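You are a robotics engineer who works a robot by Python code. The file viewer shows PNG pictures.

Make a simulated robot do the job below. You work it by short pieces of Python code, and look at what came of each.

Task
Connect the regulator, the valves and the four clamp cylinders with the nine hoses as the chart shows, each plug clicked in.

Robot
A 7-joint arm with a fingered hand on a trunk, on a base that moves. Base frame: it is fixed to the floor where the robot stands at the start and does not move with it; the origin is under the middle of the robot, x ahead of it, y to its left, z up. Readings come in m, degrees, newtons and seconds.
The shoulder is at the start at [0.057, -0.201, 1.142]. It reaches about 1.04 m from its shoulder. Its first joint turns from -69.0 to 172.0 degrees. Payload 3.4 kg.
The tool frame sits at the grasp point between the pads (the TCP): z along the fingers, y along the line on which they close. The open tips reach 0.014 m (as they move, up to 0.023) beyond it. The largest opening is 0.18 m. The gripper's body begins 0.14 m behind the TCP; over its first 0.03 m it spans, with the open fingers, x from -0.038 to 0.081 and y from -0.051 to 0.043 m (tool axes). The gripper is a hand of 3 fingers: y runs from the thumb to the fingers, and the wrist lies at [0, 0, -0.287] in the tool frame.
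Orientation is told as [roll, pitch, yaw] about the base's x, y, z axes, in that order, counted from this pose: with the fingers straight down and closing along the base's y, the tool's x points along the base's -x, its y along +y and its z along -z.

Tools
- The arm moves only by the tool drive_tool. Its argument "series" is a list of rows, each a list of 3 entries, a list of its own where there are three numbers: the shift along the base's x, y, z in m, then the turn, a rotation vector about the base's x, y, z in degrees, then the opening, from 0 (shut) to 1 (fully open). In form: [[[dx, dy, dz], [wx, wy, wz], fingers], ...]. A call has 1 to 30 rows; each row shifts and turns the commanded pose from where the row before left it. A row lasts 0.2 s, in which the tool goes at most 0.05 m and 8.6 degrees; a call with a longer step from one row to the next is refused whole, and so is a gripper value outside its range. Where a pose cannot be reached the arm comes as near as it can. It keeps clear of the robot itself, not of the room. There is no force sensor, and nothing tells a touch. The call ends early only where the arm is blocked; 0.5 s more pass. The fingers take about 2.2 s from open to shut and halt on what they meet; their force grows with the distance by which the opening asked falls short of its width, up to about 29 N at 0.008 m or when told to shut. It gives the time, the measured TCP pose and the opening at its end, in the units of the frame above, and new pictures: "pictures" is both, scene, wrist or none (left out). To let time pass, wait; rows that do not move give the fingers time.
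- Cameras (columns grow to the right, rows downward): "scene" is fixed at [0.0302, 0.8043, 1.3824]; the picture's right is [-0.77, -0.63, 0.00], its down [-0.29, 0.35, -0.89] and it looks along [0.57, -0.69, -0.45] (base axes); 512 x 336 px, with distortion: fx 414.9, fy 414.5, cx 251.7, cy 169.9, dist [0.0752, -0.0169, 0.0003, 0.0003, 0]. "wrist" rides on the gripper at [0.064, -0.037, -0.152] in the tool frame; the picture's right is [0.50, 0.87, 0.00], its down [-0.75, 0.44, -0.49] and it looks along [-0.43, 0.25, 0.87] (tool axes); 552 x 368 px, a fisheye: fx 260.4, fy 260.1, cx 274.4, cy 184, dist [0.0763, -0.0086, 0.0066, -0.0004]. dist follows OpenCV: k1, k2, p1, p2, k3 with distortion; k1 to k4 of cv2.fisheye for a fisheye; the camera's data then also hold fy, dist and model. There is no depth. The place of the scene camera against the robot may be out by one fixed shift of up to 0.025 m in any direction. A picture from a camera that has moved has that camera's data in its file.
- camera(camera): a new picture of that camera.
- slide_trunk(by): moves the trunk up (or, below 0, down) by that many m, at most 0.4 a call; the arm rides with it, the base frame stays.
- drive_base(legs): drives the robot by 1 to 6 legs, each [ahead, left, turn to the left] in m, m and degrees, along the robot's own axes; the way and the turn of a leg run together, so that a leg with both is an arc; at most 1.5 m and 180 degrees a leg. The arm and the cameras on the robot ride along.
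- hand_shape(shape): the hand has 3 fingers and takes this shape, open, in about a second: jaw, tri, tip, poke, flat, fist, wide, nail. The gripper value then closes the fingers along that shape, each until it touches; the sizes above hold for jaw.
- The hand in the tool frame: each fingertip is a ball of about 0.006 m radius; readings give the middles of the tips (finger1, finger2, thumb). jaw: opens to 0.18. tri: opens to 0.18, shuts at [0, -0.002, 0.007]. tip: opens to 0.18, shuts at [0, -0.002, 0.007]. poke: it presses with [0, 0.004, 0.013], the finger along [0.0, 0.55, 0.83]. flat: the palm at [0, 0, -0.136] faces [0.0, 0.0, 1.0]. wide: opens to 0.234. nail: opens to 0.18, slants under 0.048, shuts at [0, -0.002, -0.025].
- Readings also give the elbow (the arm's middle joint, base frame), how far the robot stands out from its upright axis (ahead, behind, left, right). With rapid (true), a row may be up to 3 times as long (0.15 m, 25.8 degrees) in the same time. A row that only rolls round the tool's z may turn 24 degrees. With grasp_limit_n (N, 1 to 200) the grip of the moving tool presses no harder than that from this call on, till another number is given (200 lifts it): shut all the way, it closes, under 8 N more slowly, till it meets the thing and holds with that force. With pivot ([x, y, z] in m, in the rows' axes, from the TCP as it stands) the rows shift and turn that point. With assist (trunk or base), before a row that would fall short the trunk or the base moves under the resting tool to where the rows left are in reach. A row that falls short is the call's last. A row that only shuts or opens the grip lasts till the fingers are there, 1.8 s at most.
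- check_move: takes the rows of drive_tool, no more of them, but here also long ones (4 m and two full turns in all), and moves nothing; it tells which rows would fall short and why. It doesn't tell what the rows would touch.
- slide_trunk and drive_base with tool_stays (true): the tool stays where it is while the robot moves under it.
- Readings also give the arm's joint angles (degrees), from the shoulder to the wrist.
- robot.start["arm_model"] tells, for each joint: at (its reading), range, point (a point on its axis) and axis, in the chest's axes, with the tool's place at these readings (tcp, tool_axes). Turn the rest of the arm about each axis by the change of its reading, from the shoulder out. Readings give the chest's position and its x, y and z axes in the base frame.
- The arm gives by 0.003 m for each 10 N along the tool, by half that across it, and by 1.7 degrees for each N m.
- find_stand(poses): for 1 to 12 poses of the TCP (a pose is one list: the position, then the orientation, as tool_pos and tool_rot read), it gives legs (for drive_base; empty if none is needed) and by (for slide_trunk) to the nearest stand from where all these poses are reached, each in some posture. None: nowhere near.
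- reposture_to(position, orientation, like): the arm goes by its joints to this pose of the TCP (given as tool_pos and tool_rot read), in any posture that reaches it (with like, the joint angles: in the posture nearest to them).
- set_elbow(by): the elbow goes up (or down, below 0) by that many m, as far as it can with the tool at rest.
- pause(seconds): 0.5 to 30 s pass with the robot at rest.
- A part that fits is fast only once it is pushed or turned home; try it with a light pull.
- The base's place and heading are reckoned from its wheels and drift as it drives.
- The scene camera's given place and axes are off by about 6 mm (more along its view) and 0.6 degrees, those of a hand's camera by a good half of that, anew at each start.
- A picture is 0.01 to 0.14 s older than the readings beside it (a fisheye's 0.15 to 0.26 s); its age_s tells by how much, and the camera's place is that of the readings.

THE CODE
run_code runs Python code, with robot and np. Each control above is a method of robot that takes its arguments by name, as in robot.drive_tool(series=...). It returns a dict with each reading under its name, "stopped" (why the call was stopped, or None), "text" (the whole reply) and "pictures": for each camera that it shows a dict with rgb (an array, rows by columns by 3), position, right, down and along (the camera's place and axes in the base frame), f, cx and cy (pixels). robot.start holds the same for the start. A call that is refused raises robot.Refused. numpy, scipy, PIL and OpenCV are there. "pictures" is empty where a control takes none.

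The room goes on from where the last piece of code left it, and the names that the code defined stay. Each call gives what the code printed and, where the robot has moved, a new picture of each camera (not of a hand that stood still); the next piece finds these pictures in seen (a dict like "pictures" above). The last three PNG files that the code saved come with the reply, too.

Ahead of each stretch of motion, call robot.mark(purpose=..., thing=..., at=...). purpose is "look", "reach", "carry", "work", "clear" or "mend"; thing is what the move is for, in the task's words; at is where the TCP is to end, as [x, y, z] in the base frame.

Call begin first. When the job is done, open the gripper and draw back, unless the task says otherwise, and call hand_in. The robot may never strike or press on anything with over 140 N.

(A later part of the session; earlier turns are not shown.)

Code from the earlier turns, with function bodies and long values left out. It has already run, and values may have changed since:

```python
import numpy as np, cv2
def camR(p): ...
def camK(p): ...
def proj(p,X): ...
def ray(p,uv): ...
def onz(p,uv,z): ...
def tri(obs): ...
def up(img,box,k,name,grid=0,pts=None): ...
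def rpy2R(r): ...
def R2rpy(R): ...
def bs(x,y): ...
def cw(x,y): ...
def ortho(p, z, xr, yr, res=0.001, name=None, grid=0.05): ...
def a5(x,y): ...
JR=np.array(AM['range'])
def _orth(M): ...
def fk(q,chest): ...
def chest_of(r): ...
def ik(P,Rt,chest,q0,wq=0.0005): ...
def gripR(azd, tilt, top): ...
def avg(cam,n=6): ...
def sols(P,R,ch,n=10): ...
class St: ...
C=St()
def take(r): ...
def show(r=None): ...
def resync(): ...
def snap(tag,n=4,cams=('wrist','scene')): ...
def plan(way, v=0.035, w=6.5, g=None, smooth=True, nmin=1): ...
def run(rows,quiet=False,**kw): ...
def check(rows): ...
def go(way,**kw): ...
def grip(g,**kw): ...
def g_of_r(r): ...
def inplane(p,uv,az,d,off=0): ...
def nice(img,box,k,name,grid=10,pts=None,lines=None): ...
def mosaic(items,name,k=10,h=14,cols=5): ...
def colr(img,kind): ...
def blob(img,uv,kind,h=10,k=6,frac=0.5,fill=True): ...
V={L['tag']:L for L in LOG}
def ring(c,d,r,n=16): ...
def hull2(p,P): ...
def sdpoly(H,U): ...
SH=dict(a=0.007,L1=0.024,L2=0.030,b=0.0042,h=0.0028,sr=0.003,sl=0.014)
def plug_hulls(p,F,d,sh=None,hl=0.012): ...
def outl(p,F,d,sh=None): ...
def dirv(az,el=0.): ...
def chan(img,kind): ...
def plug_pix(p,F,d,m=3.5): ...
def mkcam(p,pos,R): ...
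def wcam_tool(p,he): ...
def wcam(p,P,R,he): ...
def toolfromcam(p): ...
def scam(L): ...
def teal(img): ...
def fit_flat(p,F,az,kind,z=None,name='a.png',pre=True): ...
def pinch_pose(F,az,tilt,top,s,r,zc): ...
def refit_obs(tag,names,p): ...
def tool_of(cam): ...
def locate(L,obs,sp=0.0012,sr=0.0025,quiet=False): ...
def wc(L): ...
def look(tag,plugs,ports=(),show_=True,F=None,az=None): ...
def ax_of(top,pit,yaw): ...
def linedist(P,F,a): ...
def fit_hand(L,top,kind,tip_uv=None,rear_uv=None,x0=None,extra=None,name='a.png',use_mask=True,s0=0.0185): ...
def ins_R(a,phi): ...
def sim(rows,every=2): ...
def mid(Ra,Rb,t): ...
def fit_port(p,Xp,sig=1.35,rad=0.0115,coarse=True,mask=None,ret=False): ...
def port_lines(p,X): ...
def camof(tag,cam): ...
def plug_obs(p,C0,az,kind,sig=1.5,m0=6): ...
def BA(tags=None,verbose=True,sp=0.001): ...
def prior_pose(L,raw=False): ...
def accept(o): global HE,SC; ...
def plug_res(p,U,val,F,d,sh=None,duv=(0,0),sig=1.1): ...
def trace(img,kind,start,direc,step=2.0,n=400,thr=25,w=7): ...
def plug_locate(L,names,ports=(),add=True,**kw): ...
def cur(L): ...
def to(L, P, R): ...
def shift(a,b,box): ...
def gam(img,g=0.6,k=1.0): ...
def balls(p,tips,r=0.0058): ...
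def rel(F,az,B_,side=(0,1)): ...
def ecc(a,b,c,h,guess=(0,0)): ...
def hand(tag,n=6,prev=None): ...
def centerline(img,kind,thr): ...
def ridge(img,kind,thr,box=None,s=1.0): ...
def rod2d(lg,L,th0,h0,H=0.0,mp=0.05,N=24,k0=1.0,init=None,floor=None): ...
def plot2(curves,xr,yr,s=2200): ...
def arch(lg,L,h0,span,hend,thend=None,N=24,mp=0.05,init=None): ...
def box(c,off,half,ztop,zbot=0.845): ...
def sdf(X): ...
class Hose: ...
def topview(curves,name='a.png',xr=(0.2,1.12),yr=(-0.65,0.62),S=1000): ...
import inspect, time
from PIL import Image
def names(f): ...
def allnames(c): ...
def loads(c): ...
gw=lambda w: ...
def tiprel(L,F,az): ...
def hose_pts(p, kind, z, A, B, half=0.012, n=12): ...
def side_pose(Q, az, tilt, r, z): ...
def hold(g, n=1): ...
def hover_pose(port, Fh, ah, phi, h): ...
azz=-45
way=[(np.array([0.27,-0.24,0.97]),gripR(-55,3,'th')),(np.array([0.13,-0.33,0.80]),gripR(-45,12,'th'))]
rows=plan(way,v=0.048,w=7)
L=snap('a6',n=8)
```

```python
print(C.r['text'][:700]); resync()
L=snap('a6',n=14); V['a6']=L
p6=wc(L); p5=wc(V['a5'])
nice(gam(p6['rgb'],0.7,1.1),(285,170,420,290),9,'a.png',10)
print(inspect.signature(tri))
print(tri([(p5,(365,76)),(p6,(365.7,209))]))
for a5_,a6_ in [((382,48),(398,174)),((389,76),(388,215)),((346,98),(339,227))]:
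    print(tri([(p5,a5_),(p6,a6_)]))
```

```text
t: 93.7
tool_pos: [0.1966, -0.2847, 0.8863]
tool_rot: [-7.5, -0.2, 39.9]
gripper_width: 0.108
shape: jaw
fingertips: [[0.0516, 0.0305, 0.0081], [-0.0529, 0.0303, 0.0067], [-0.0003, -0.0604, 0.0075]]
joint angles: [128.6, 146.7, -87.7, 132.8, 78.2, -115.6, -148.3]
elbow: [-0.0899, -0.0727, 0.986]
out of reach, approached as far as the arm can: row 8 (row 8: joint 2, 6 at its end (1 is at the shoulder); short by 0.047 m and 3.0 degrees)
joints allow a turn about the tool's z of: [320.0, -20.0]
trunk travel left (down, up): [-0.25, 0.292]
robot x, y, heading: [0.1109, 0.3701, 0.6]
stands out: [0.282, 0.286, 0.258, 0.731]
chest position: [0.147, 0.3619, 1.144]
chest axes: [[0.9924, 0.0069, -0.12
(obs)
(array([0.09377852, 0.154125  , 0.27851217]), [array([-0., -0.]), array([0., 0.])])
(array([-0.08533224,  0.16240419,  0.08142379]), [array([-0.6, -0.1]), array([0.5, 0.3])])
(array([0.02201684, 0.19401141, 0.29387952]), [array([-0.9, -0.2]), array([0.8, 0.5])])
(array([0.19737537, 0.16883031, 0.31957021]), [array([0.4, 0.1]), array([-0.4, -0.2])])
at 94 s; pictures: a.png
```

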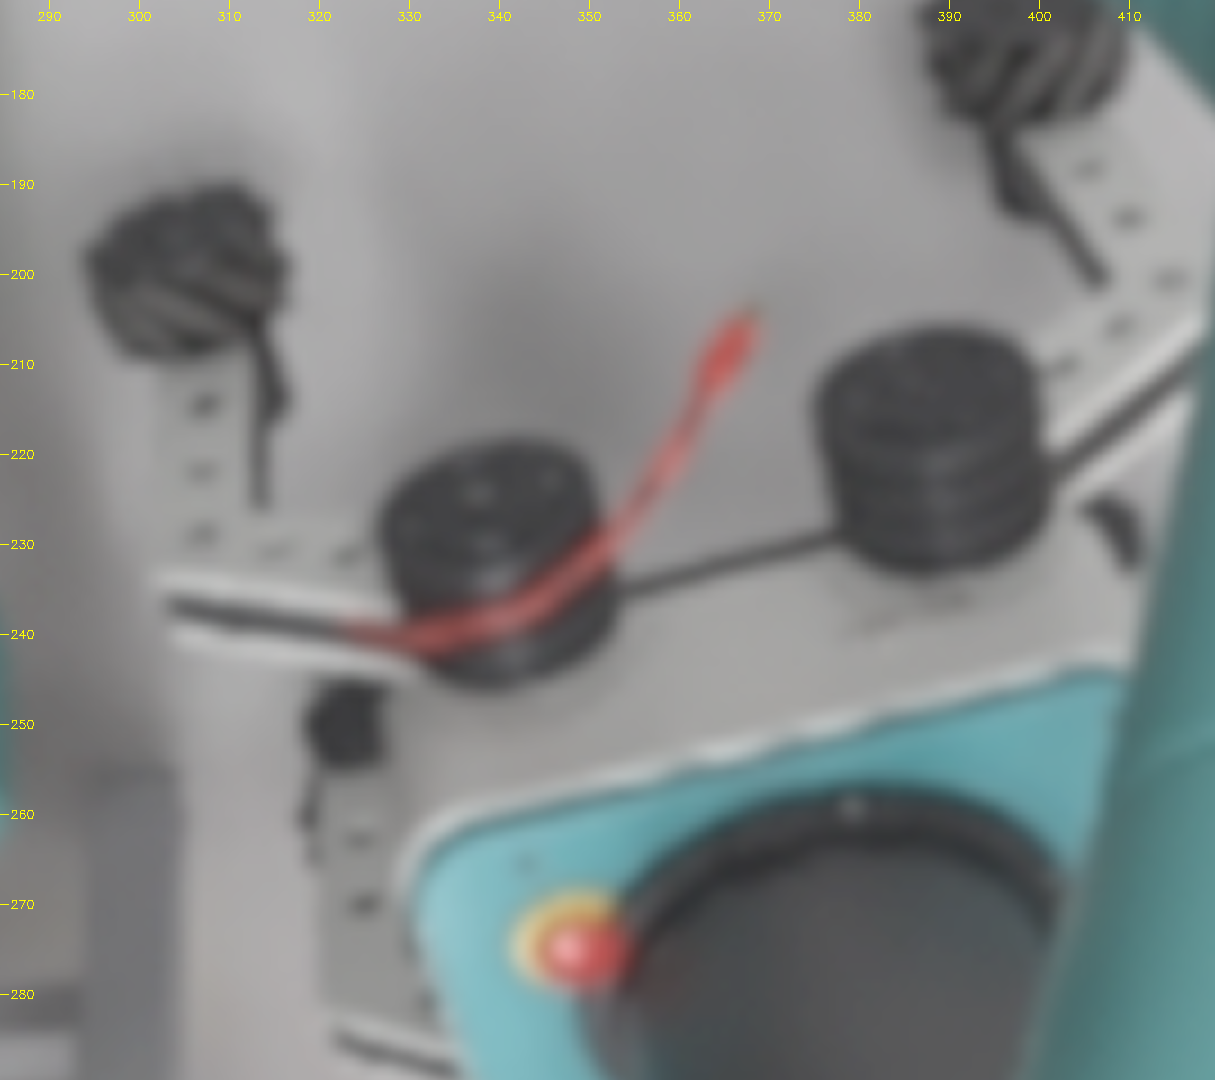

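```python
from scipy.interpolate import splprep,splev
def curve(pts,n=200):
    tck,u=splprep(np.array(pts,float).T,s=0,k=min(3,len(pts)-1)); return np.array(splev(np.linspace(0,1,n),tck)).T
c6=curve([(367.5,205.5),(363.5,212.5),(359.5,220),(355.5,226),(351,231.5),(346,235.5),(340,238.5),(333,240.3),(324,240)])
for uv in [(365.6,72.6),(364.3,79.5),(363.2,87),(361.2,94),(358.5,99.5),(355,104),(351,107.5),(338,117.5)]:
    zs=np.linspace(0.1,0.5,401); X=np.array([onz(p5,uv,z)[0] for z in zs]); U=proj(p6,X)
    d=np.linalg.norm(U[:,None]-c6[None],axis=2).min(1); i=d.argmin(); print(uv,X[i].round(3),round(d[i],2))
for azz in (-150,-120,-90):
  for tl in (0,15,30):
    R_=gripR(azz,tl,'th')
    t_=robot.find_stand(poses=[[0.098,0.157,0.283]+list(R2rpy(R_))])['text']
    print(azz,tl,t_.replace('\n',' '))
```

```text
(365.6, 72.6) [0.127 0.094 0.416] 0.16
(364.3, 79.5) [0.13  0.124 0.38 ] 0.02
(363.2, 87) [0.122 0.179 0.293] 0.07
(361.2, 94) [0.148 0.182 0.329] 0.02
(358.5, 99.5) [0.169 0.185 0.346] 0.04
(355, 104) [0.188 0.19  0.352] 0.08
(351, 107.5) [0.206 0.19  0.356] 0.05
(338, 117.5) [0.255 0.215 0.314] 0.03
-150 0 legs: [] by: 0.0
-150 15 legs: [[0.0, 0.15, 0.0]] by: 0.0
-150 30 legs: [[0.0, 0.15, 0.0]] by: -0.1
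-120 0 legs: [[-0.075, 0.075, 0.0]] by: 0.0
-120 15 legs: [[-0.075, 0.075, 0.0]] by: 0.0
-120 30 legs: [[0.0, 0.15, 0.0]] by: 0.0
-90 0 legs: [[0.075, 0.075, 0.0]] by: 0.0
-90 15 legs: [[-0.075, 0.075, 0.0]] by: 0.0
-90 30 legs: [[0.075, 0.075, 0.0]] by: -0.1
at 94 s; pictures: scene, wrist
```

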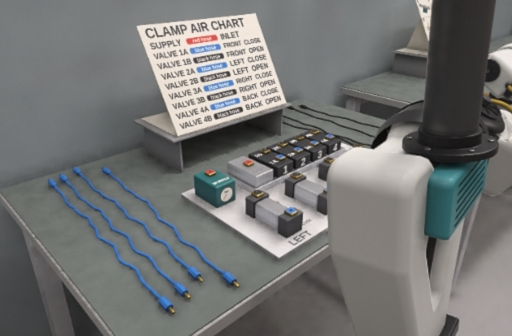

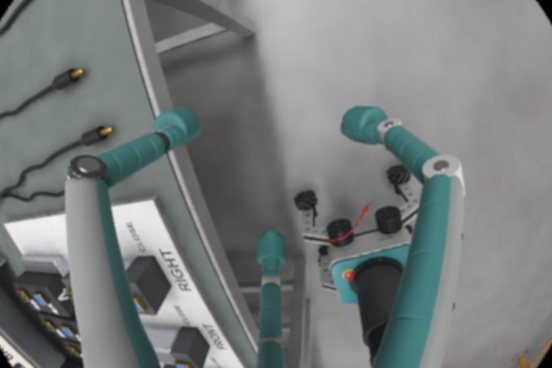

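```python
ch=chest_of(C.r)
out=fk(C.q,ch); print([np.round(x_,3) for x_ in out[:2]]); print(np.round(out[2],3))
def body_pts(q,ch):
    P_,R_,J=fk(q,ch); J=np.array(J)
    el=J[3]; wr=P_-R_[:,2]*0.287; sh=J[1]
    pts=[(sh+(el-sh)*t,0.065) for t in np.linspace(0.3,1,4)]+[(el+(wr-el)*t,0.055) for t in np.linspace(0,1,7)]
    pts+=[(P_-R_[:,2]*d_,r_) for d_,r_ in ((0.0,0.03),(0.04,0.06),(0.08,0.07),(0.15,0.06),(0.2,0.055),(0.29,0.06),(0.36,0.055))]
    pts+=[(P_+R_@np.array([0.064,-0.037,-0.16]),0.025)]
    return pts
def clear(q,ch):
    pts=body_pts(q,ch); X=np.array([p_[0] for p_ in pts]); r_=np.array([p_[1] for p_ in pts])
    d_=sdf(X); d_=d_[0] if isinstance(d_,tuple) else d_
    return (d_-r_).min()
print(clear(C.q,ch))
Pg=np.array([0.09,0.05,0.48]); Rg=gripR(-150,0,'th')
cands=[]
for q0 in ([-50,30,30,100,0,30,0],[-50,40,60,110,60,-40,0],[-40,30,20,100,-60,-40,90],[-40,30,20,100,90,40,-90],[0,70,60,110,90,-50,-90],[0,70,60,110,-90,50,90]):
    q,e1,e2=ik(Pg,Rg,ch,np.array(q0,float))
    J=np.array(fk(q,ch)[2])
    path=[C.q+(q-C.q)*t for t in np.linspace(0,1,21)]
    print(q.round(0),round(e1,1),'elbow',J[3].round(2),'clear',round(min(clear(x_,ch) for x_ in path),3),[fk(x_,ch)[0].round(2).tolist() for x_ in path[::5]])
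```

```text
[array([ 0.193, -0.284,  0.887]), array([[-0.768, -0.634,  0.09 ],
       [-0.641,  0.761, -0.099],
       [-0.006, -0.134, -0.991]])]
[[ 0.164  0.236  1.142]
 [ 0.164  0.161  1.141]
 [ 0.083  0.098  1.09 ]
 [-0.093 -0.077  0.981]
 [-0.008 -0.136  1.038]
 [ 0.167 -0.256  1.172]
 [ 0.172 -0.261  1.117]]
0.07691362204625302
[ -50.  -23.   47.  121. -150.   68.   93.] 0.0 elbow [-0.13  0.29  0.92] clear -0.154 [[0.19, -0.28, 0.89], [0.62, -0.28, 1.36], [0.72, 0.13, 1.36], [0.69, 0.15, 1.02], [0.09, 0.05, 0.48]]
[-66.  10.   2. 128.   6. -55. -24.] 0.0 elbow [-0.19  0.09  1.  ] clear -0.213 [[0.19, -0.28, 0.89], [0.44, -0.34, 1.03], [0.63, -0.1, 0.79], [0.47, 0.11, 0.55], [0.09, 0.05, 0.48]]
[-60.  61. -33. 123. -19. -46.  50.] 0.0 elbow [-0.01 -0.17  1.04] clear -0.198 [[0.19, -0.28, 0.89], [0.31, -0.41, 1.03], [0.52, -0.33, 0.87], [0.42, -0.12, 0.57], [0.09, 0.05, 0.48]]
[  49.   63. -147.  128.  164.   59.  -89.] 7.1 elbow [ 0.27 -0.17  0.98] clear -0.169 [[0.19, -0.28, 0.89], [0.43, -0.13, 0.83], [0.48, 0.06, 0.73], [0.37, 0.13, 0.57], [0.08, 0.05, 0.48]]
[-51. -23.  26. 129.  11. -69. -66.] 0.0 elbow [-0.12  0.3   0.92] clear -0.198 [[0.19, -0.28, 0.89], [0.51, -0.3, 1.08], [0.72, 0.01, 0.88], [0.61, 0.13, 0.65], [0.09, 0.05, 0.48]]
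[ -61.   -3.   31.  120. -148.   59.  118.] 0.0 elbow [-0.18  0.16  0.97] clear -0.196 [[0.19, -0.28, 0.89], [0.59, -0.32, 1.3], [0.76, 0.11, 1.23], [0.66, 0.22, 0.91], [0.09, 0.05, 0.48]]
at 94 s; pictures: none, as the robot has not moved
```

```python
from scipy.optimize import minimize
def selfclear(q,ch):
    pts=body_pts(q,ch)[3:]; X=np.array([p_[0] for p_ in pts]); r_=np.array([p_[1] for p_ in pts])
    return (np.hypot(X[:,0]-0.125,X[:,1]-0.37)-r_-np.where(X[:,2]>0.75,0.17,0.10)).min()
def seg_eval(qa,qb,ch,n=11):
    qs=[qa+(qb-qa)*t for t in np.linspace(0,1,n)]
    Ps=np.array([fk(x_,ch)[0] for x_ in qs]); a_,b_=Ps[0],Ps[-1]; d_=b_-a_
    t_=np.clip((Ps-a_)@d_/(d_@d_+1e-9),0,1); dev=np.linalg.norm(Ps-a_-t_[:,None]*d_,axis=1).max()
    sink=min(a_[2],b_[2])-Ps[:,2].min()
    cl=min(clear(x_,ch) for x_ in qs[1:]); sc=min(selfclear(x_,ch) for x_ in qs[1:])
    return dev,sink,cl,sc,np.linalg.norm(np.diff(Ps,axis=0),axis=1).sum(),Ps
# final posture at the grasp and hover
Pgr=np.array([0.098,0.157,0.29])
fin=[]
for q0 in ([-25,30,-50,80,0,-40,0],[-25,30,-50,80,-60,-40,0],[-25,30,-50,80,90,40,-90],[-30,15,-20,80,0,-40,-20]):
    qg,e1,e2=ik(Pgr,Rg,ch,np.array(q0,float),wq=0.002); qh,e3,_=ik(Pg,Rg,ch,qg)
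    print(qg.round(0),qh.round(0),round(e1,1),round(e3,1),np.array(fk(qh,ch)[2])[3].round(2)); fin.append(qh)
qh=fin[0]
def cost(w):
    a_=seg_eval(C.q,w,ch,9); b_=seg_eval(w,qh,ch,9); c_=0
    for e in (a_,b_):
        c_+=e[4]+40*max(0,e[0]-0.16)+40*max(0,e[1]-0.03)+60*max(0,0.075-e[2])+40*max(0,0.03-e[3])
    return c_+0.002*(np.abs(w-C.q).max()+np.abs(w-qh).max())
best=None; t0=time.time()
for w0 in ([40,90,-100,40,30,-50,-80],[0,80,-20,40,40,-40,-80],[60,110,-120,50,40,-60,-80]):
    r_=minimize(cost,np.array(w0,float),method='Powell',bounds=[(a_+5,b_-5) for a_,b_ in JR],options=dict(maxfev=700,xtol=2,ftol=0.01))
    print(r_.fun,r_.x.round(0),time.time()-t0)
    if best is None or r_.fun<best.fun: best=r_
    if time.time()-t0>40: break
for e in (seg_eval(C.q,best.x,ch),seg_eval(best.x,qh,ch)): print(np.round(e[:5],3)); print(e[5][::2].round(2))
```

```text
[-39.  22. -33.  88. -16. -40.  20.] [-66.  52. -23. 124. -14. -45.  35.] 0.0 0.0 [-0.06 -0.14  1.04]
[-38.  24. -36.  88. -16. -40.  24.] [-66.  52. -23. 124. -14. -45.  35.] 0.0 0.0 [-0.06 -0.14  1.04]
[  -5.   44.  -80.   92.  164.   47. -116.] [  49.   63. -147.  128.  164.   59.  -89.] 13.0 7.1 [ 0.27 -0.17  0.98]
[-43.   4. -12.  89. -12. -39. -10.] [-66.  10.   2. 128.   6. -55. -24.] 0.0 0.0 [-0.19  0.09  1.  ]
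23.993556206052887 [ 20. 105. -37.  89.  34. -54. -68.] 6.264354467391968
6.083422610582367 [-46.  93. -57.  44.  95. -56. -53.] 17.762290000915527
1.4680956462488224 [  14.  128. -114.  117.   19.  -26.  -34.] 27.20995283126831
[0.118 0.    0.075 0.28  0.385]
[[ 0.19 -0.28  0.89]
 [ 0.17 -0.36  0.88]
 [ 0.15 -0.42  0.87]
 [ 0.12 -0.46  0.85]
 [ 0.07 -0.46  0.81]
 [-0.04 -0.42  0.79]]
[0.102 0.013 0.085 0.092 0.672]
[[-0.04 -0.42  0.79]
 [ 0.05 -0.33  0.65]
 [ 0.09 -0.18  0.54]
 [ 0.09 -0.03  0.48]
 [ 0.1   0.06  0.47]
 [ 0.09  0.05  0.48]]
at 94 s; pictures: none, as the robot has not moved
```

```python
def repost(q):
    P_,R_,_=fk(np.array(q,float),chest_of(C.r))
    r=robot.reposture_to(position=P_.round(4).tolist(),orientation=[round(float(x),2) for x in R2rpy(R_)],like=[round(float(x),1) for x in q])
    take(r); C.cp=P_.copy(); C.cR=R_.copy(); show(r)
    if r['stopped'] or np.linalg.norm(C.p-P_)>0.01: print(r['text'][:900]); resync()
    return r
robot.mark(purpose='mend',thing='fallen red hose',at=[0.09,0.06,0.44])
r_=repost(best.x)
ch=chest_of(C.r)
Pg=np.array([0.085,0.07,0.43])
qh,e1,e2=ik(Pg,Rg,ch,np.array([-52,45,-35,110,-14,-42,35.]),wq=0.002); print(qh.round(0),e1)
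e=seg_eval(C.q,qh,ch); print(np.round(e[:5],3)); print(e[5][::2].round(2))
```

```text
t 98.9 stopped None pos [-0.0428, -0.4169, 0.7922] rot [-31.3, 28.6, -4.8] w 0.108 | err mm [0.3 0.3 0.4] deg [ 0.18  0.18 -0.06]
   q [12.9, 128.0, -114.7, 116.7, 17.0, -24.8, -31.6] elbow [0.1343, -0.1543, 1.3526] tip r [59.9 61.  60.4] z [8.1 6.7 7.5]
[-56.  48. -32. 115. -15. -45.  36.] 0.0008915028270268901
[0.106 0.002 0.089 0.078 0.685]
[[-0.05 -0.42  0.79]
 [ 0.05 -0.34  0.65]
 [ 0.09 -0.2   0.52]
 [ 0.1  -0.05  0.45]
 [ 0.1   0.05  0.43]
 [ 0.09  0.07  0.43]]
at 99 s; pictures: scene, wrist
```

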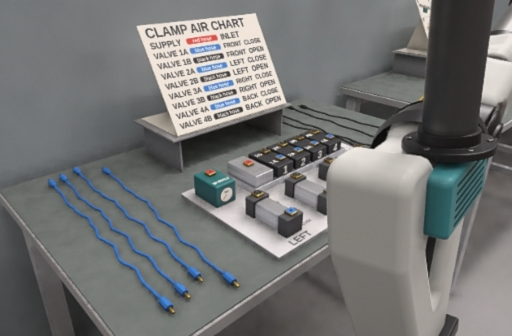

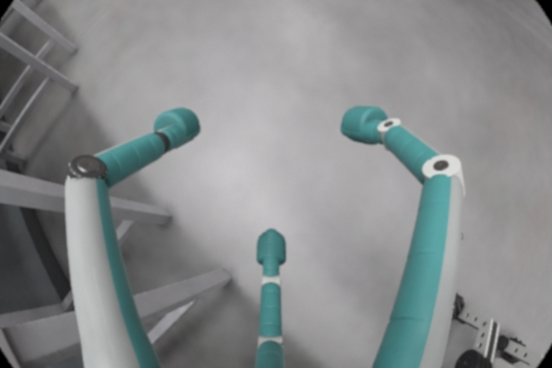

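```python
r_=repost(qh)
L=snap('a7',n=6); V['a7']=L
nice(gam(L['wrist']['rgb'],0.8,1.1),(0,0,552,368),3,'a.png',50);
```

```text
t 103.3 stopped None pos [0.0858, 0.0703, 0.4302] rot [0.1, 0.2, -59.7] w 0.108 | err mm [0.8 0.3 0.2] deg [0.22 0.01 0.3 ]
   q [-56.4, 47.8, -31.3, 115.0, -15.1, -43.9, 35.4] elbow [-0.0602, -0.1099, 0.9979] tip r [59.9 61.  60.4] z [8.1 6.7 7.5]
at 103 s; pictures: scene, wrist, a.png
```

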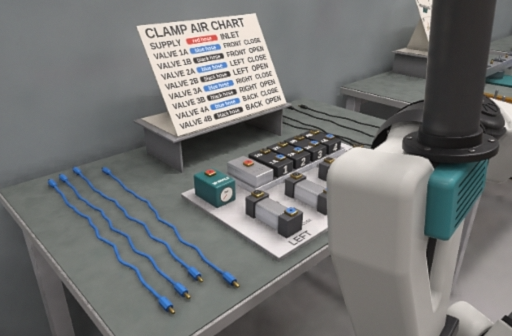

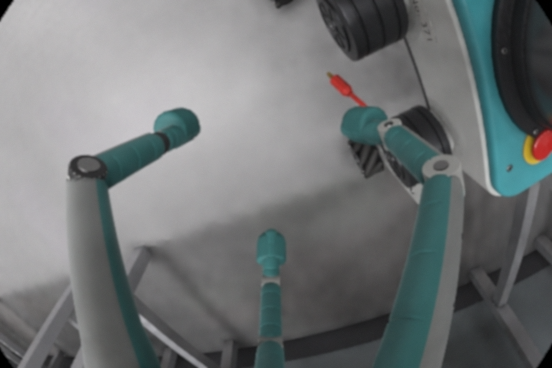

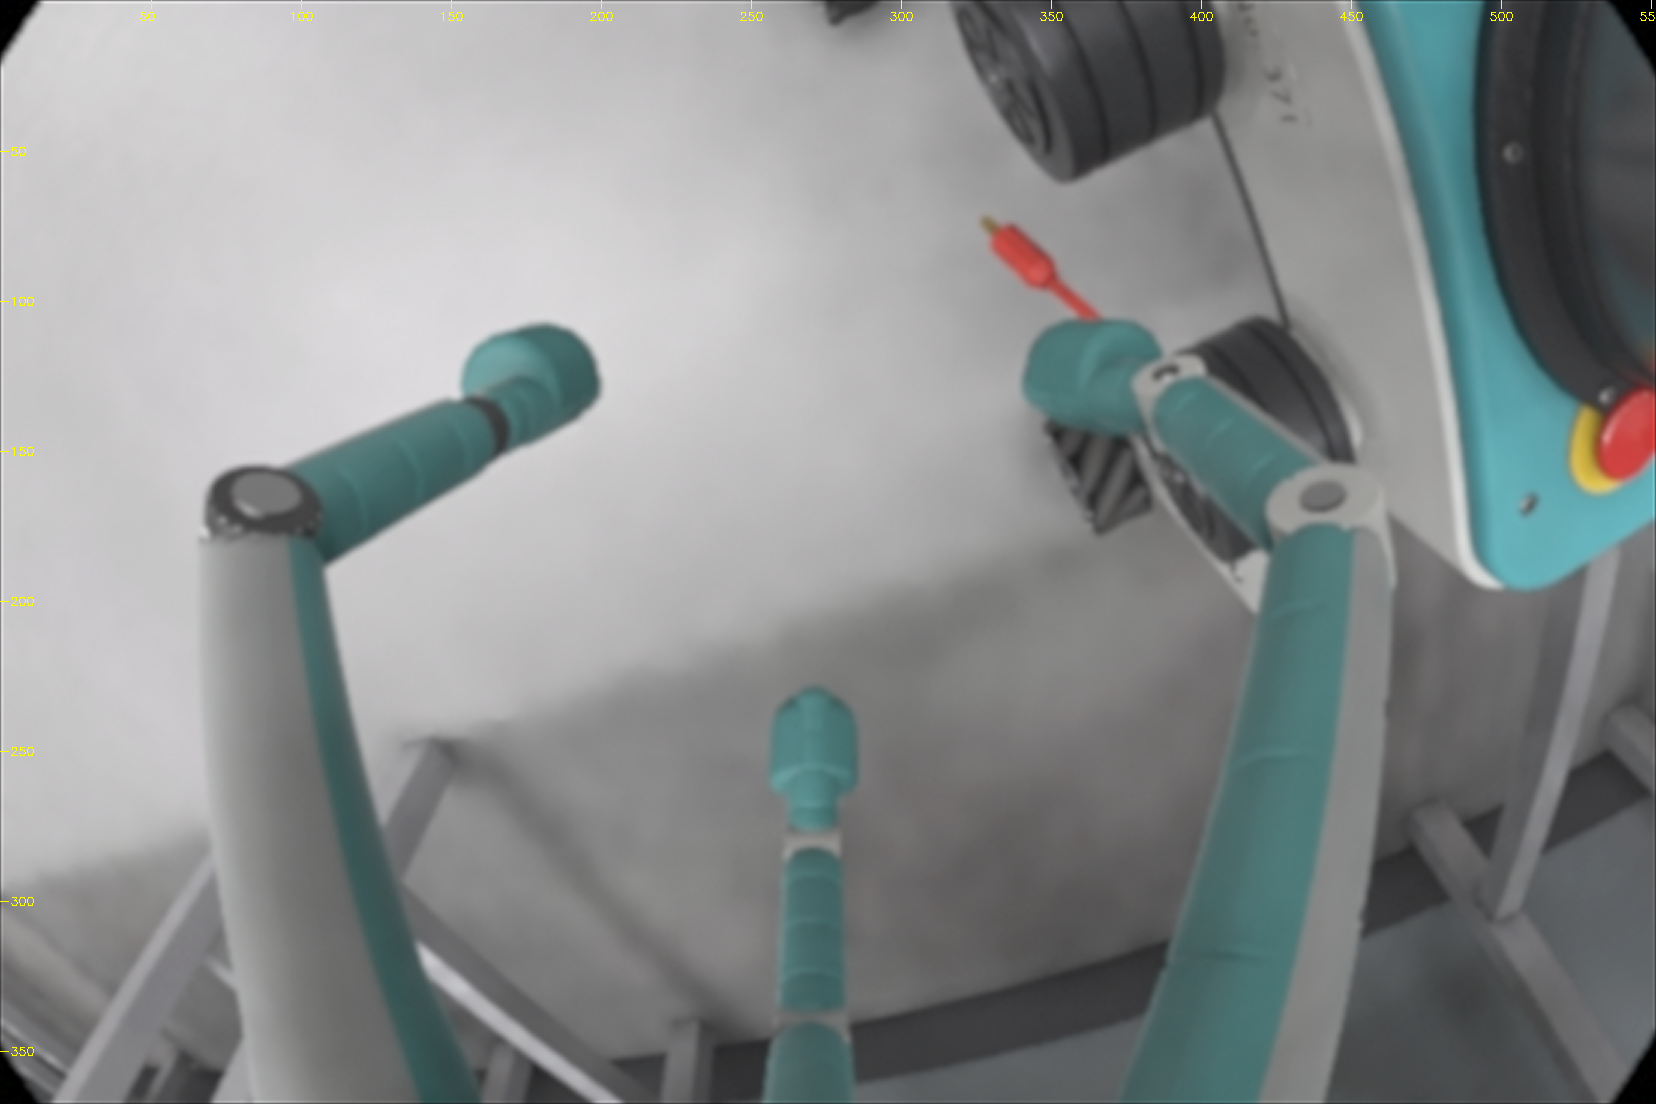

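```python
SRC={}
def define(name,src):
    SRC[name]=src; exec(src,globals())
define('fitmv','''
from scipy.optimize import least_squares
from scipy.special import erf
def azel(d): return np.degrees(np.arctan2(d[1],d[0])),np.degrees(np.arcsin(np.clip(d[2]/np.linalg.norm(d),-1,1)))
def perp(d):
    u=np.cross(d,[0,0,1.]) if abs(d[2])<0.9 else np.cross(d,[1.,0,0]); u/=np.linalg.norm(u); return u,np.cross(d,u)
def chroma(img,kind):
    I=img.astype(np.float32); s=I.sum(2)+40
    if kind=='r': return (I[...,0]-I[...,1])/s*3
    if kind=='b': return (I[...,2]-I[...,1])/s*5
    return -np.log(I.mean(2)+10)
def view_setup(p,F,d,kind,m,hl,tealmask=True):
    H=plug_hulls(p,F,d,hl=hl); A=np.vstack(H); h_,w_=p['rgb'].shape[:2]
    x0,y0=np.maximum(np.floor(A.min(0)-m-1),0).astype(int); x1,y1=np.minimum(np.ceil(A.max(0)+m+1),[w_-1,h_-1]).astype(int)
    X,Y=np.meshgrid(np.arange(x0,x1+1),np.arange(y0,y1+1)); U=np.c_[X.ravel(),Y.ravel()].astype(float)
    sd=np.min([sdpoly(h,U) for h in H],0); k=sd<m
    e=proj(p,F-d*(SH['L2']+hl*0.8))[0]; f_=proj(p,F)[0]; dd=(f_-e)/(np.linalg.norm(f_-e)+1e-9)
    k&=((U-e)@dd>0)|(sdpoly(H[0],U)<m*0.6)
    if tealmask:
        bad=cv2.dilate(teal(p['rgb']).astype(np.uint8),np.ones((3,3),np.uint8))>0
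        k&=~bad[U[:,1].astype(int),U[:,0].astype(int)]
    U=U[k]; ui,vi=U[:,0].astype(int),U[:,1].astype(int); I=p['rgb'].astype(np.float32)
    yel=((I[...,0]+I[...,1])/2-I[...,2])/(I.sum(2)+40)*3
    return U,chroma(p['rgb'],kind)[vi,ui],yel[vi,ui]
def view_res(p,F,d,S,sig,hl):
    U,v,y=S; H=plug_hulls(p,F,d,hl=hl)
    al=lambda sd:0.5-0.5*erf(sd/(sig*1.4142))
    b=al(np.minimum(sdpoly(H[0],U),sdpoly(H[1],U))); st=al(sdpoly(H[2],U))*(1-b)
    A=np.c_[np.ones(len(U)),b,st]; out=[]
    for ch_,w in ((v,1.0),(y,0.6)):
        c=np.linalg.lstsq(A.T@A+np.diag([0,1e-3,0.05]),A.T@ch_,rcond=None)[0]; out.append((ch_-A@c)*w)
    return np.concatenate(out)/(0.12*max(0.15,np.ptp(v)))
def fitmv(ps,F,d,kind,prior=None,name='a.png',sched=((6,2.2),(4,1.4),(3.2,1.1)),hl=0.010,ws=None,tealmask=True,half=None):
    F=np.array(F,float); d=np.array(d,float)/np.linalg.norm(d); ws=ws or [1]*len(ps)
    for m,sig in sched:
        Ss=[view_setup(p,F,d,kind,m,hl,tealmask) for p in ps]; u,v=perp(d); Cn=F-d*0.012
        def un(x):
            d_=d+u*x[3]+v*x[4]; d_/=np.linalg.norm(d_); return Cn+x[:3]*1e-3+d_*0.012,d_
        def fun(x):
            F_,d_=un(x); r=[view_res(p,F_,d_,S,sig,hl)*w*0.35 for p,S,w in zip(ps,Ss,ws) if len(S[0])>8]
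            if prior: r.append(np.atleast_1d(prior(F_,d_)))
            r.append(x*[0.03,0.03,0.03,1,1]); return np.concatenate(r)
        r=least_squares(fun,np.zeros(5),x_scale=[1,1,1,0.05,0.05],diff_step=None,max_nfev=25); F,d=un(r.x)
    sd=np.sqrt(np.diag(np.linalg.inv(r.jac.T@r.jac)))
    print('F',F.round(4),'az,el',np.round(azel(d),1),'sd mm',sd[:3].round(1),'deg',np.degrees(sd[3:]).round(1),'rms',round(float(np.std(r.fun)),2))
    if name:
        ims=[]
        for p in ps:
            c=proj(p,F-d*0.01)[0]; sc=p['f']/np.linalg.norm(F-p['position']); h=int(half or max(12,round(sc*0.032))); k=max(2,int(round(260/h)))
            c=np.clip(c,h,np.array(p['rgb'].shape[1::-1])-h-1).astype(int)
            im=nice(gam(p['rgb'],0.75,1.15),(c[0]-h,c[1]-h,c[0]+h,c[1]+h),k,None,10,lines=outl(p,F,d)); ims.append(cv2.resize(im,(520,520)))
        Image.fromarray(np.hstack(ims)).save(name)
    return F,d
''')
p7=wc(V['a7'])
Ft=tri([(p5,(365.6,72.8)),(p6,(367.5,205.5)),(p7,(334,78))]); Rr=tri([(p5,(364.3,79.5)),(p6,(363.5,212.5)),(p7,(349.5,93))]); print(Ft,Rr)
d_=Ft[0]-Rr[0]; print(np.linalg.norm(d_),azel(d_))
Fr,dr=fitmv([p5,p6,p7],Ft[0],d_,'r')
```

```text
(array([0.0830556 , 0.15561103, 0.25934911]), [array([-0.2,  1.1]), array([0.2, 0.3]), array([-3.5, -0.1])]) (array([0.1038092 , 0.16331156, 0.28272705]), [array([-0.1,  0.4]), array([0.1, 0.1]), array([-1.5,  0. ])])
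0.032195315366088835 (np.float64(-159.6428364956844), np.float64(-46.562816021381906))
F [0.0799 0.1611 0.2473] az,el [179.5 -55.7] sd mm [1.2 1.  1.4] deg [4.  6.7] rms 0.55
at 103 s; pictures: a.png
```

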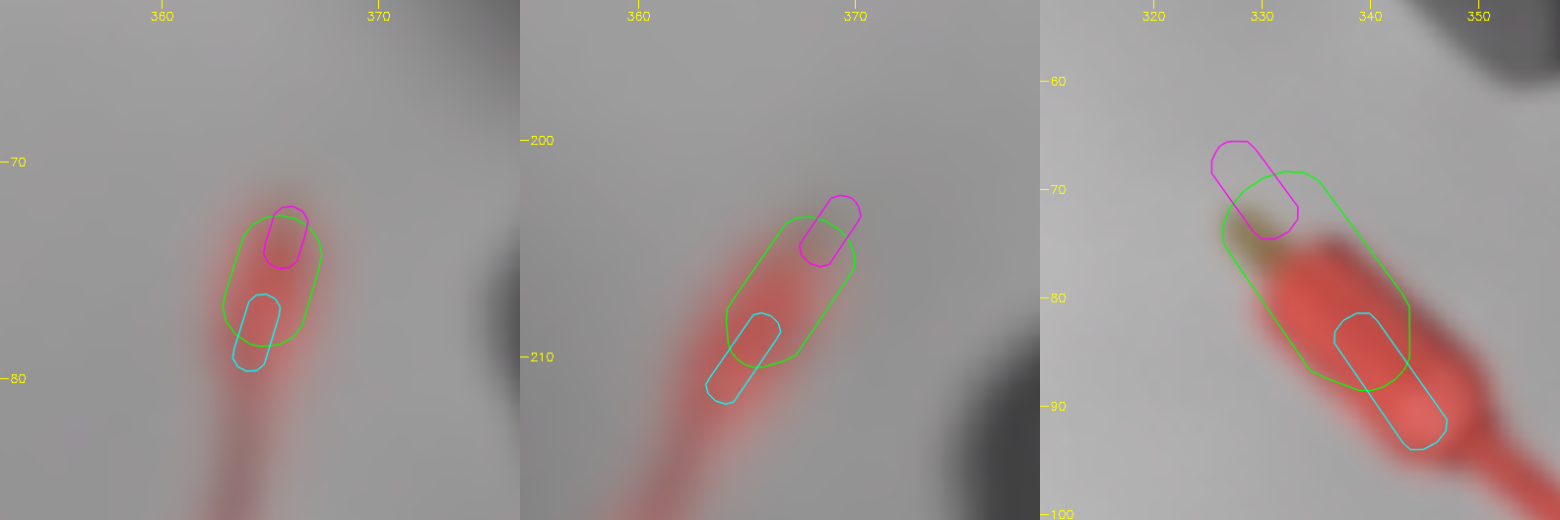

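```python
src=SRC['fitmv'].replace("r=least_squares(fun,np.zeros(5),x_scale=[1,1,1,0.05,0.05],diff_step=None,max_nfev=25)","r=gn(fun,np.zeros(5),[0.1,0.1,0.1,0.006,0.006])")
src+='''
def gn(fun,x0,steps,n=25):
    def jac(x):
        return np.array([(fun(x+e)-fun(x-e))/(2*e.sum()) for e in np.diag(steps)]).T
    return least_squares(fun,x0,jac=jac,x_scale=np.array(steps)*10,max_nfev=n,xtol=1e-3,ftol=1e-4)
'''
define('fitmv',src)
Fr,dr=fitmv([p5,p6,p7],Ft[0]+[0.004,0.002,0.003],d_,'r',ws=[0.5,0.5,1])
```

```text
F [0.0926 0.1619 0.2456] az,el [142.7 -86.2] sd mm [0.8 0.6 2.1] deg [1.7 2.3] rms 0.55
at 103 s; pictures: a.png
```

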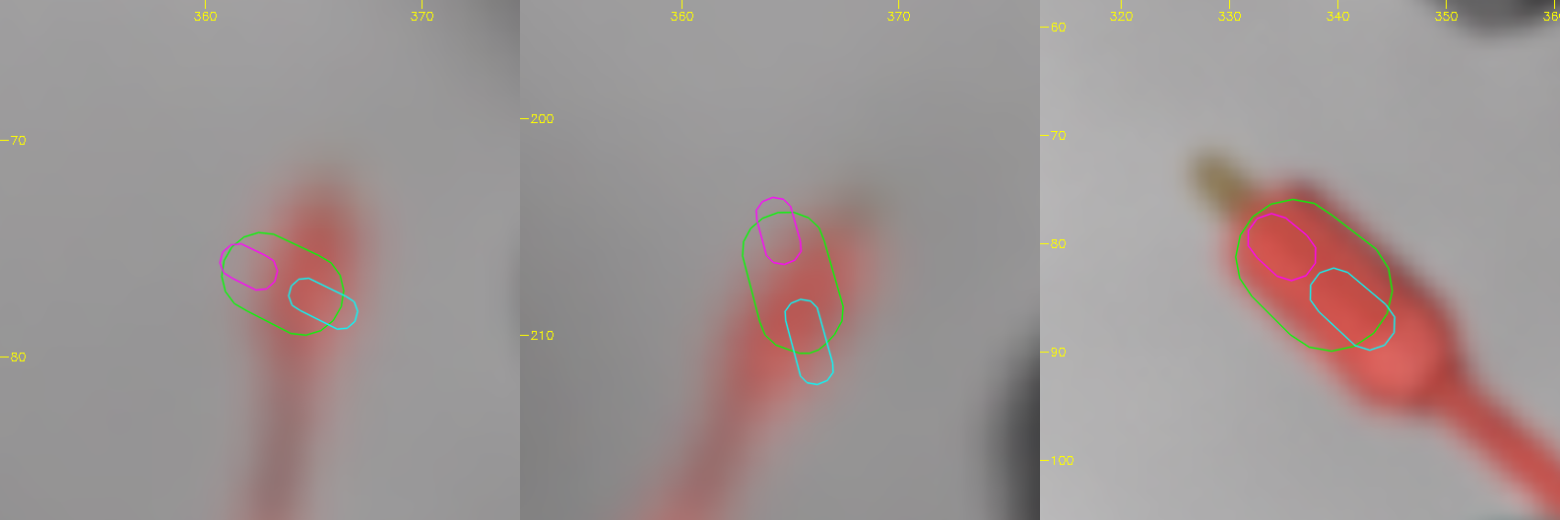

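```python
F_=Ft[0]+[0.004,0.002,0.003]; dn=d_/np.linalg.norm(d_)
H_=plug_hulls(p7,F_,dn,hl=0.01)
for h_ in H_: print(h_.mean(0),h_.dtype, sdpoly(h_,np.array([h_.mean(0),h_.mean(0)+[0,30]])))
print(proj(p7,F_),proj(p7,F_+dn*0.014),proj(p7,F_-dn*0.03))
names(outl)
```

```text
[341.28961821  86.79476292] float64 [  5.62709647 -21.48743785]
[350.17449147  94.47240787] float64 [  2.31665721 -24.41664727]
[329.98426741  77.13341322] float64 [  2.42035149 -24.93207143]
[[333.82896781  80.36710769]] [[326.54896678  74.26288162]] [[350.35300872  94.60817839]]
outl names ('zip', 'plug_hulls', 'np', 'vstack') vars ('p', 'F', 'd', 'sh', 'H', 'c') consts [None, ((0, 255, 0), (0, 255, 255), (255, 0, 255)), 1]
at 103 s; pictures: none, as the robot has not moved
```

```python
src=SRC['fitmv'].replace("sdpoly(","sdp(")+"\ndef sdp(H,U): return -sdpoly(H,U)\n"
define('fitmv',src)
Fr,dr=fitmv([p5,p6,p7],F_,dn,'r',ws=[0.4,0.4,1])
Fr1,dr1=fitmv([p7],Fr,dr,'r',name=None)
```

```text
F [0.0863 0.1589 0.2593] az,el [-161.1  -41. ] sd mm [0.5 0.3 2. ] deg [0.7 3.3] rms 0.1
F [0.0869 0.1593 0.257 ] az,el [-161.1  -40.9] sd mm [1.2 0.9 5.3] deg [0.7 4.1] rms 0.11
at 103 s; pictures: a.png
```

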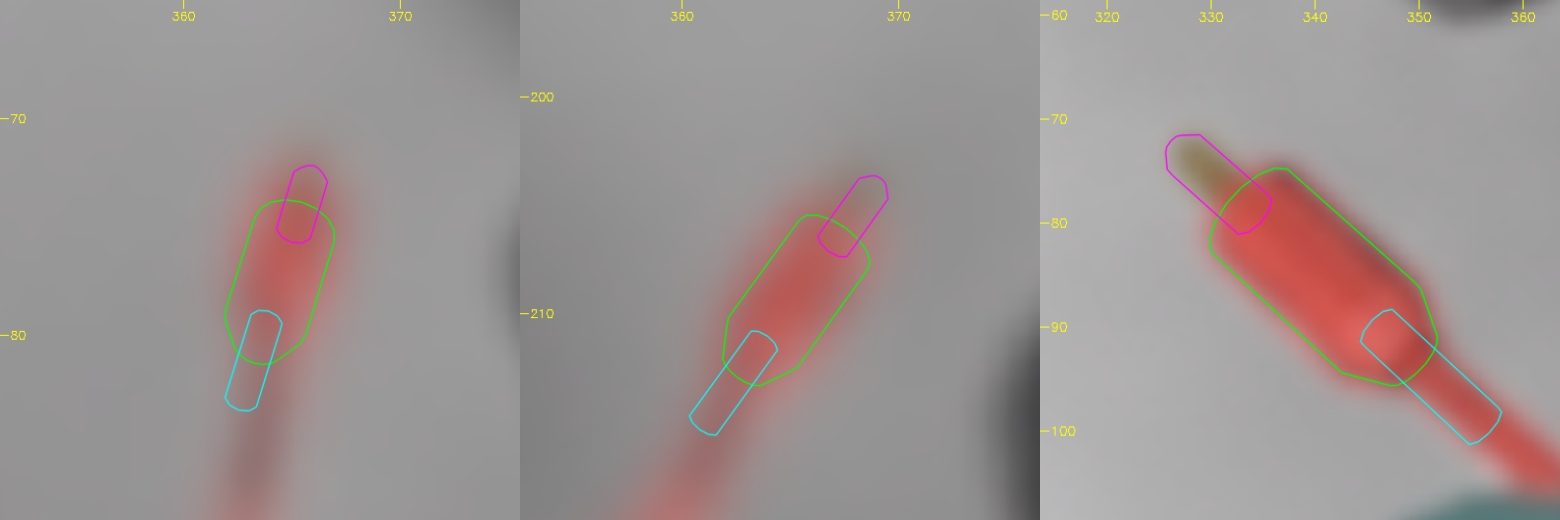

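```python
define('encl','''
def frame_top(z,topdir,top='th'):
    z=z/np.linalg.norm(z); u=topdir-z*(topdir@z); u/=np.linalg.norm(u); v=np.cross(z,u)
    a=np.radians(FAZ[top]); x=u*np.cos(a)-v*np.sin(a); return np.c_[x,np.cross(z,x),z]
def encl_pose(F,d,R,s=0.0135):
    # TCP so that the middle of the three tips lies on the plug's axis, s behind its front
    return F-d*s-R[:,2]*0.0065
def rowto(P,R,g):
    return [(np.array(P)-C.cp).round(5).tolist(),np.degrees(Rot.from_matrix(R@C.cR.T).as_rotvec()).round(3).tolist(),g]
def ok(rows): 
    t=robot.check_move(series=rows[:30])['text']; return t.startswith('every row'),t
''')
for azz in (-161,180,165,150):
    for el in (-50,-58,-66,-75,-85):
        z_=dirv(azz,el); al=np.degrees(np.arccos(z_@dr))
        R_=frame_top(z_,dr); P_=encl_pose(Fr,dr,R_)
        r1=rowto(P_-z_*0.10,R_,0.2); r2=[(z_*0.10).tolist(),[0,0,0],0.15]
        k_,t_=ok([r1,r2]); print(azz,el,'alpha',round(al),'thumb az',round(azel(-R_[:,1])[0]),k_,'' if k_ else t_[:130])
```

```text
-161 -50 alpha 9 thumb az -162 False would fall short: row 1, 2 (row 1: the arm would meet the robot's body; short by 0.038 m and 10.0 degrees; no clear posture reache
-161 -58 alpha 17 thumb az -161 False would fall short: row 1, 2 (row 1: the arm would meet the robot's body; short by 0.028 m and 7.0 degrees; no clear posture reaches
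-161 -66 alpha 25 thumb az -161 False would fall short: row 1, 2 (row 1: the arm would meet the robot's body; short by 0.019 m and 4.0 degrees; no clear posture reaches
-161 -75 alpha 34 thumb az -161 False would fall short: row 1, 2 (row 1: the arm would meet the robot's body; short by 0.012 m and 2.0 degrees; no clear posture reaches
-161 -85 alpha 44 thumb az -161 False would fall short: row 1, 2 (row 1: the arm would meet the robot's body; short by 0.003 m and 0.0 degrees; another posture of the a
180 -50 alpha 16 thumb az -111 False would fall short: row 1, 2 (row 1: the arm would meet the robot's body; short by 0.014 m and 5.0 degrees; no clear posture reaches
180 -58 alpha 21 thumb az -132 True 
180 -66 alpha 27 thumb az -145 True 
180 -75 alpha 35 thumb az -154 True 
180 -85 alpha 44 thumb az -159 True 
165 -50 alpha 25 thumb az -111 False would fall short: row 1, 2 (row 1: the arm would meet the robot's body; short by 0.005 m and 2.0 degrees; no clear posture reaches
165 -58 alpha 27 thumb az -125 True 
165 -66 alpha 31 thumb az -139 True 
165 -75 alpha 37 thumb az -150 True 
165 -85 alpha 45 thumb az -158 True 
150 -50 alpha 35 thumb az -117 False would fall short: row 2 (row 2: the arm would meet the robot's body; short by 0.063 m and 0.0 degrees; no clear posture reaches th
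150 -58 alpha 35 thumb az -126 False would fall short: row 2 (row 2: the arm would meet the robot's body; short by 0.006 m and 0.0 degrees; no clear posture reaches th
150 -66 alpha 37 thumb az -137 True 
150 -75 alpha 40 thumb az -148 True 
150 -85 alpha 46 thumb az -157 True
at 103 s; pictures: scene, wrist
```

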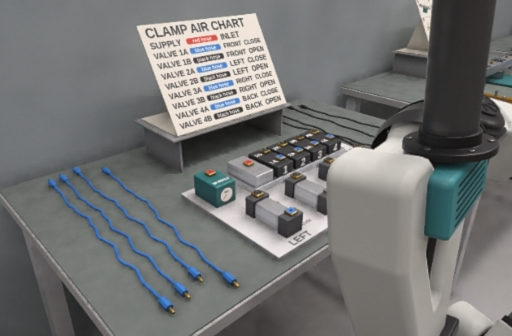

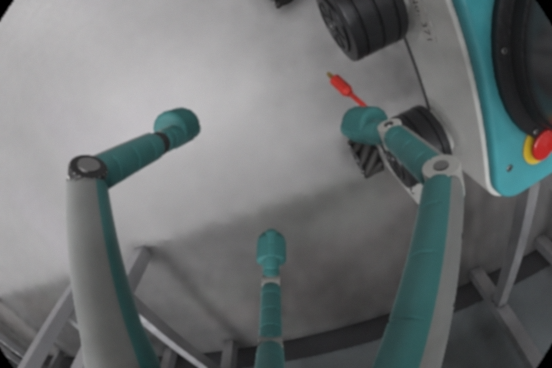

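```python
define('mv','''
def mv(way,settle=1,lim=None,assist=None,force=False,**kw):
    rows=plan(way,**kw); rows+=hold(rows[-1][2],settle)
    k,t=ok(rows)
    if not k and not force: print('NOT RUN:',t[:400]); return None
    a={}
    if lim: a['grasp_limit_n']=lim
    if assist: a['assist']=assist
    run(rows,**a)
    if 'out of reach' in C.r['text'] or C.r['stopped']: print(C.r['text'][-700:]); resync()
    return rows
''')
z_=dirv(178,-59); Rg=frame_top(z_,dr); Pg=encl_pose(Fr,dr,Rg)
robot.mark(purpose='mend',thing='fallen red hose',at=Pg.round(3).tolist())
mv([(np.array([0.115,0.12,0.385]),mid(C.cR,Rg,0.6),0.25),(Pg-z_*0.04,Rg,g_of_r(0.021))],v=0.03,w=6)
L=snap('a8',n=6); V['a8']=L
Fr,dr=fitmv([p7,wc(L)],Fr,dr,'r')
Fr1,dr1=fitmv([wc(L)],Fr,dr,'r',name=None)
```

```text
t 106.8 stopped None pos [0.1217, 0.1624, 0.3074] rot [-23.0, 21.5, -51.1] w 0.0297 | err mm [ 1.8  1.  -0.7] deg [-0.03  0.08  0.04]
   q [-23.5, -2.0, -6.1, 83.8, -0.8, -84.3, -37.0] elbow [-0.0002, 0.1839, 0.7942] tip r [21.  21.4 20.9] z [7.2 6.8 7. ]
F [0.0853 0.1593 0.2598] az,el [-161.2  -46.5] sd mm [0.2 0.1 0.6] deg [0.4 1.2] rms 0.28
F [0.0744 0.1549 0.2226] az,el [-160.9  -37.1] sd mm [1.3 0.6 5.6] deg [0.6 2.8] rms 0.15
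at 109 s; pictures: scene, wrist, a.png
```

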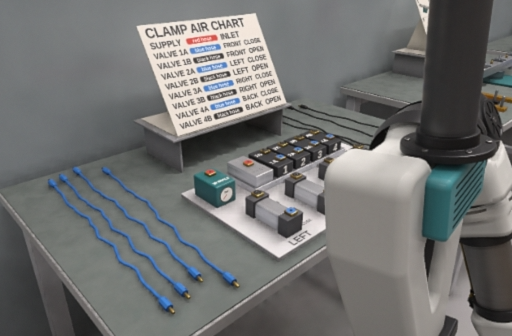

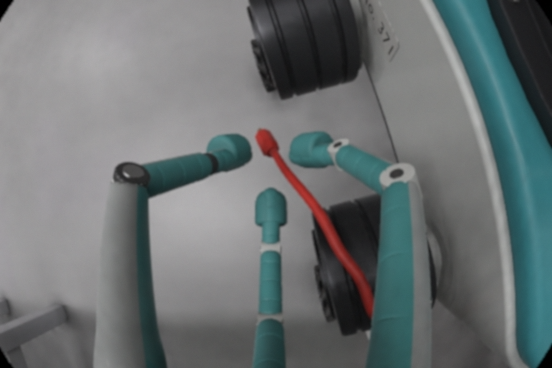

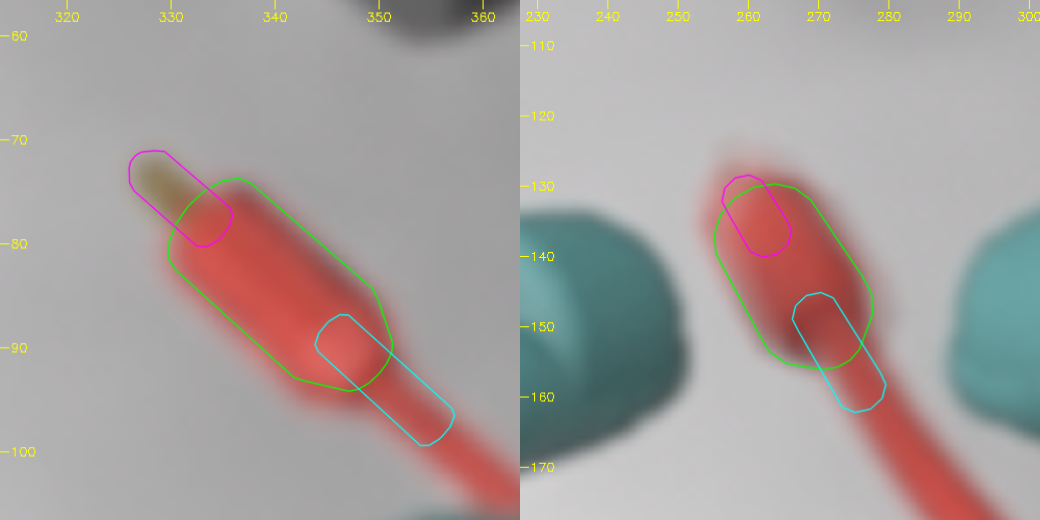

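```python
fr=[robot.camera(camera='wrist') for i in range(4)]
print([f_['text'] for f_ in fr][:1])
Image.fromarray(np.hstack([nice(gam(f_['pictures']['wrist']['rgb'],0.8,1.1),(240,110,310,200),6,None,10) for f_ in fr])).save('b.png')
L=snap('a8',n=4,cams=('wrist',)); V['a8']=L
Fr2,dr2=fitmv([p7,wc(L)],Fr,dr,'r')
Fr1,dr1=fitmv([wc(L)],Fr,dr,'r',name=None)
```

```text
['taken']
F [0.0858 0.1593 0.2593] az,el [-161.   -47.5] sd mm [0.2 0.1 0.6] deg [0.4 1.1] rms 0.23
F [0.0806 0.1572 0.2442] az,el [-160.1  -40.8] sd mm [1.  0.5 4.6] deg [0.5 2.6] rms 0.12
at 109 s; pictures: b.png, a.png
```

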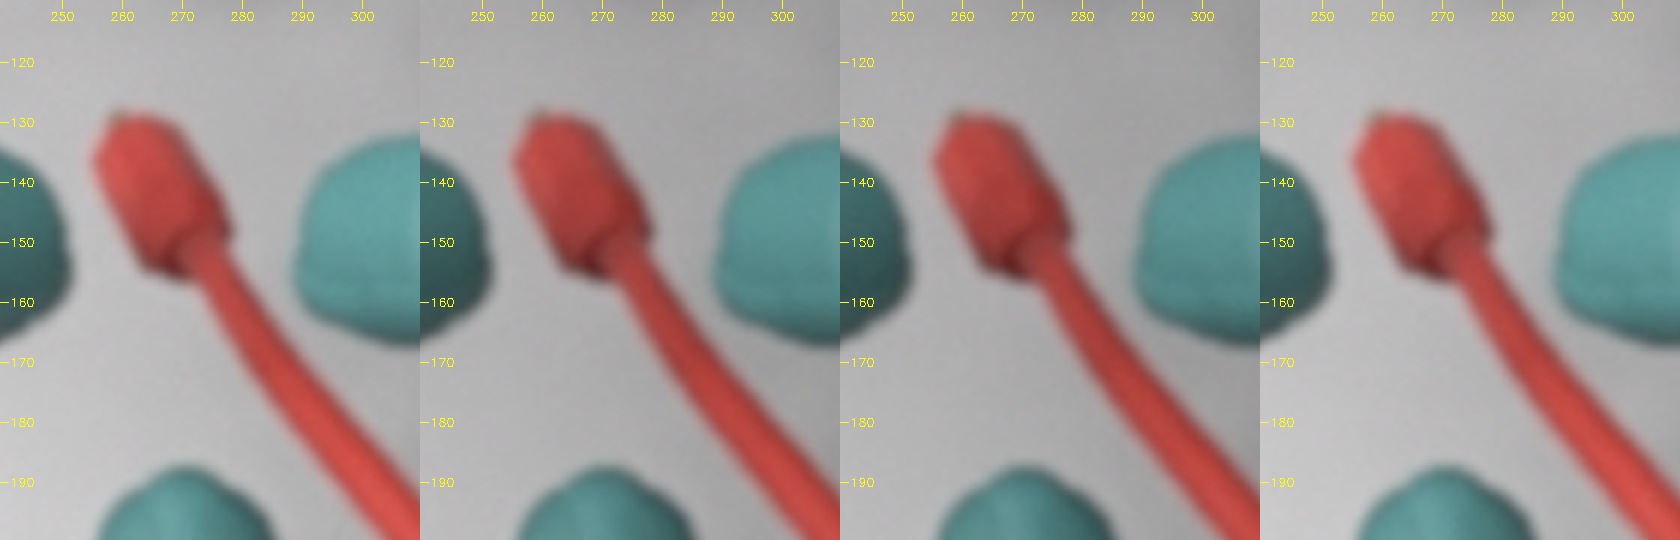

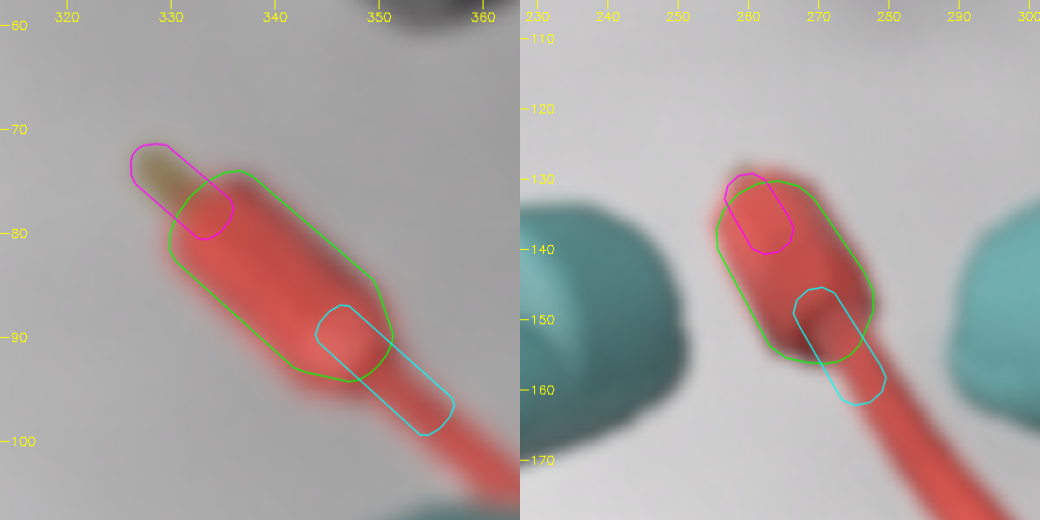

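```python
Fr=Fr2*0.65+Fr1*0.35; dr=dirv(-160.7,-43.5)
Pg=encl_pose(Fr,dr,Rg,s=0.014)
Pc,Rc=to(L,Pg,Rg)
mv([(Pc,Rc,g_of_r(0.021))],v=0.012,nmin=3)
robot.camera(camera='wrist')
L=snap('a9',n=4,cams=('wrist',)); V['a9']=L
p8=wc(V['a8']); p9=wc(L)
Fr2,dr2=fitmv([p7,p8,p9],Fr,dr,'r',ws=[0.4,1,1])
Fr1,dr1=fitmv([p9],Fr,dr,'r',name=None)
def intool(L,F,d):
    Pt,Rt=cur(L); f=Rt.T@(F-Pt); a=Rt.T@d; c=L['tips'].mean(0); s=(f-c)[2]/a[2]; o=(f-a*s-c)
    print('in tool: s %.1f off %s alpha %.1f dir %.0f'%(s*1e3,(o[:2]*1e3).round(1),np.degrees(np.arccos(a[2])),np.degrees(np.arctan2(a[1],a[0])))); return f,a
intool(L,Fr2,dr2); intool(L,Fr1,dr1);
```

```text
t 110.1 stopped None pos [0.0954, 0.1581, 0.2714] rot [-23.0, 21.5, -51.1] w 0.0299 | err mm [ 0.4 -1.5  1.3] deg [-0.07  0.16  0.09]
   q [-22.6, -1.3, -6.7, 75.6, -0.1, -76.9, -36.5] elbow [0.0065, 0.1772, 0.7899] tip r [21.1 22.3 20.9] z [7.1 6.4 7. ]
F [0.0871 0.159  0.2627] az,el [-163.5  -49.2] sd mm [0.2 0.1 1. ] deg [0.3 0.8] rms 0.33
F [0.086  0.1567 0.2478] az,el [-163.4  -46.2] sd mm [0.3 0.3 2.3] deg [0.4 1.1] rms 0.17
in tool: s 4.7 off [ 3.1 -1.6] alpha 14.5 dir -100
in tool: s 18.7 off [-3.3  5.7] alpha 16.8 dir -94
at 110 s; pictures: scene, wrist, a.png
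```

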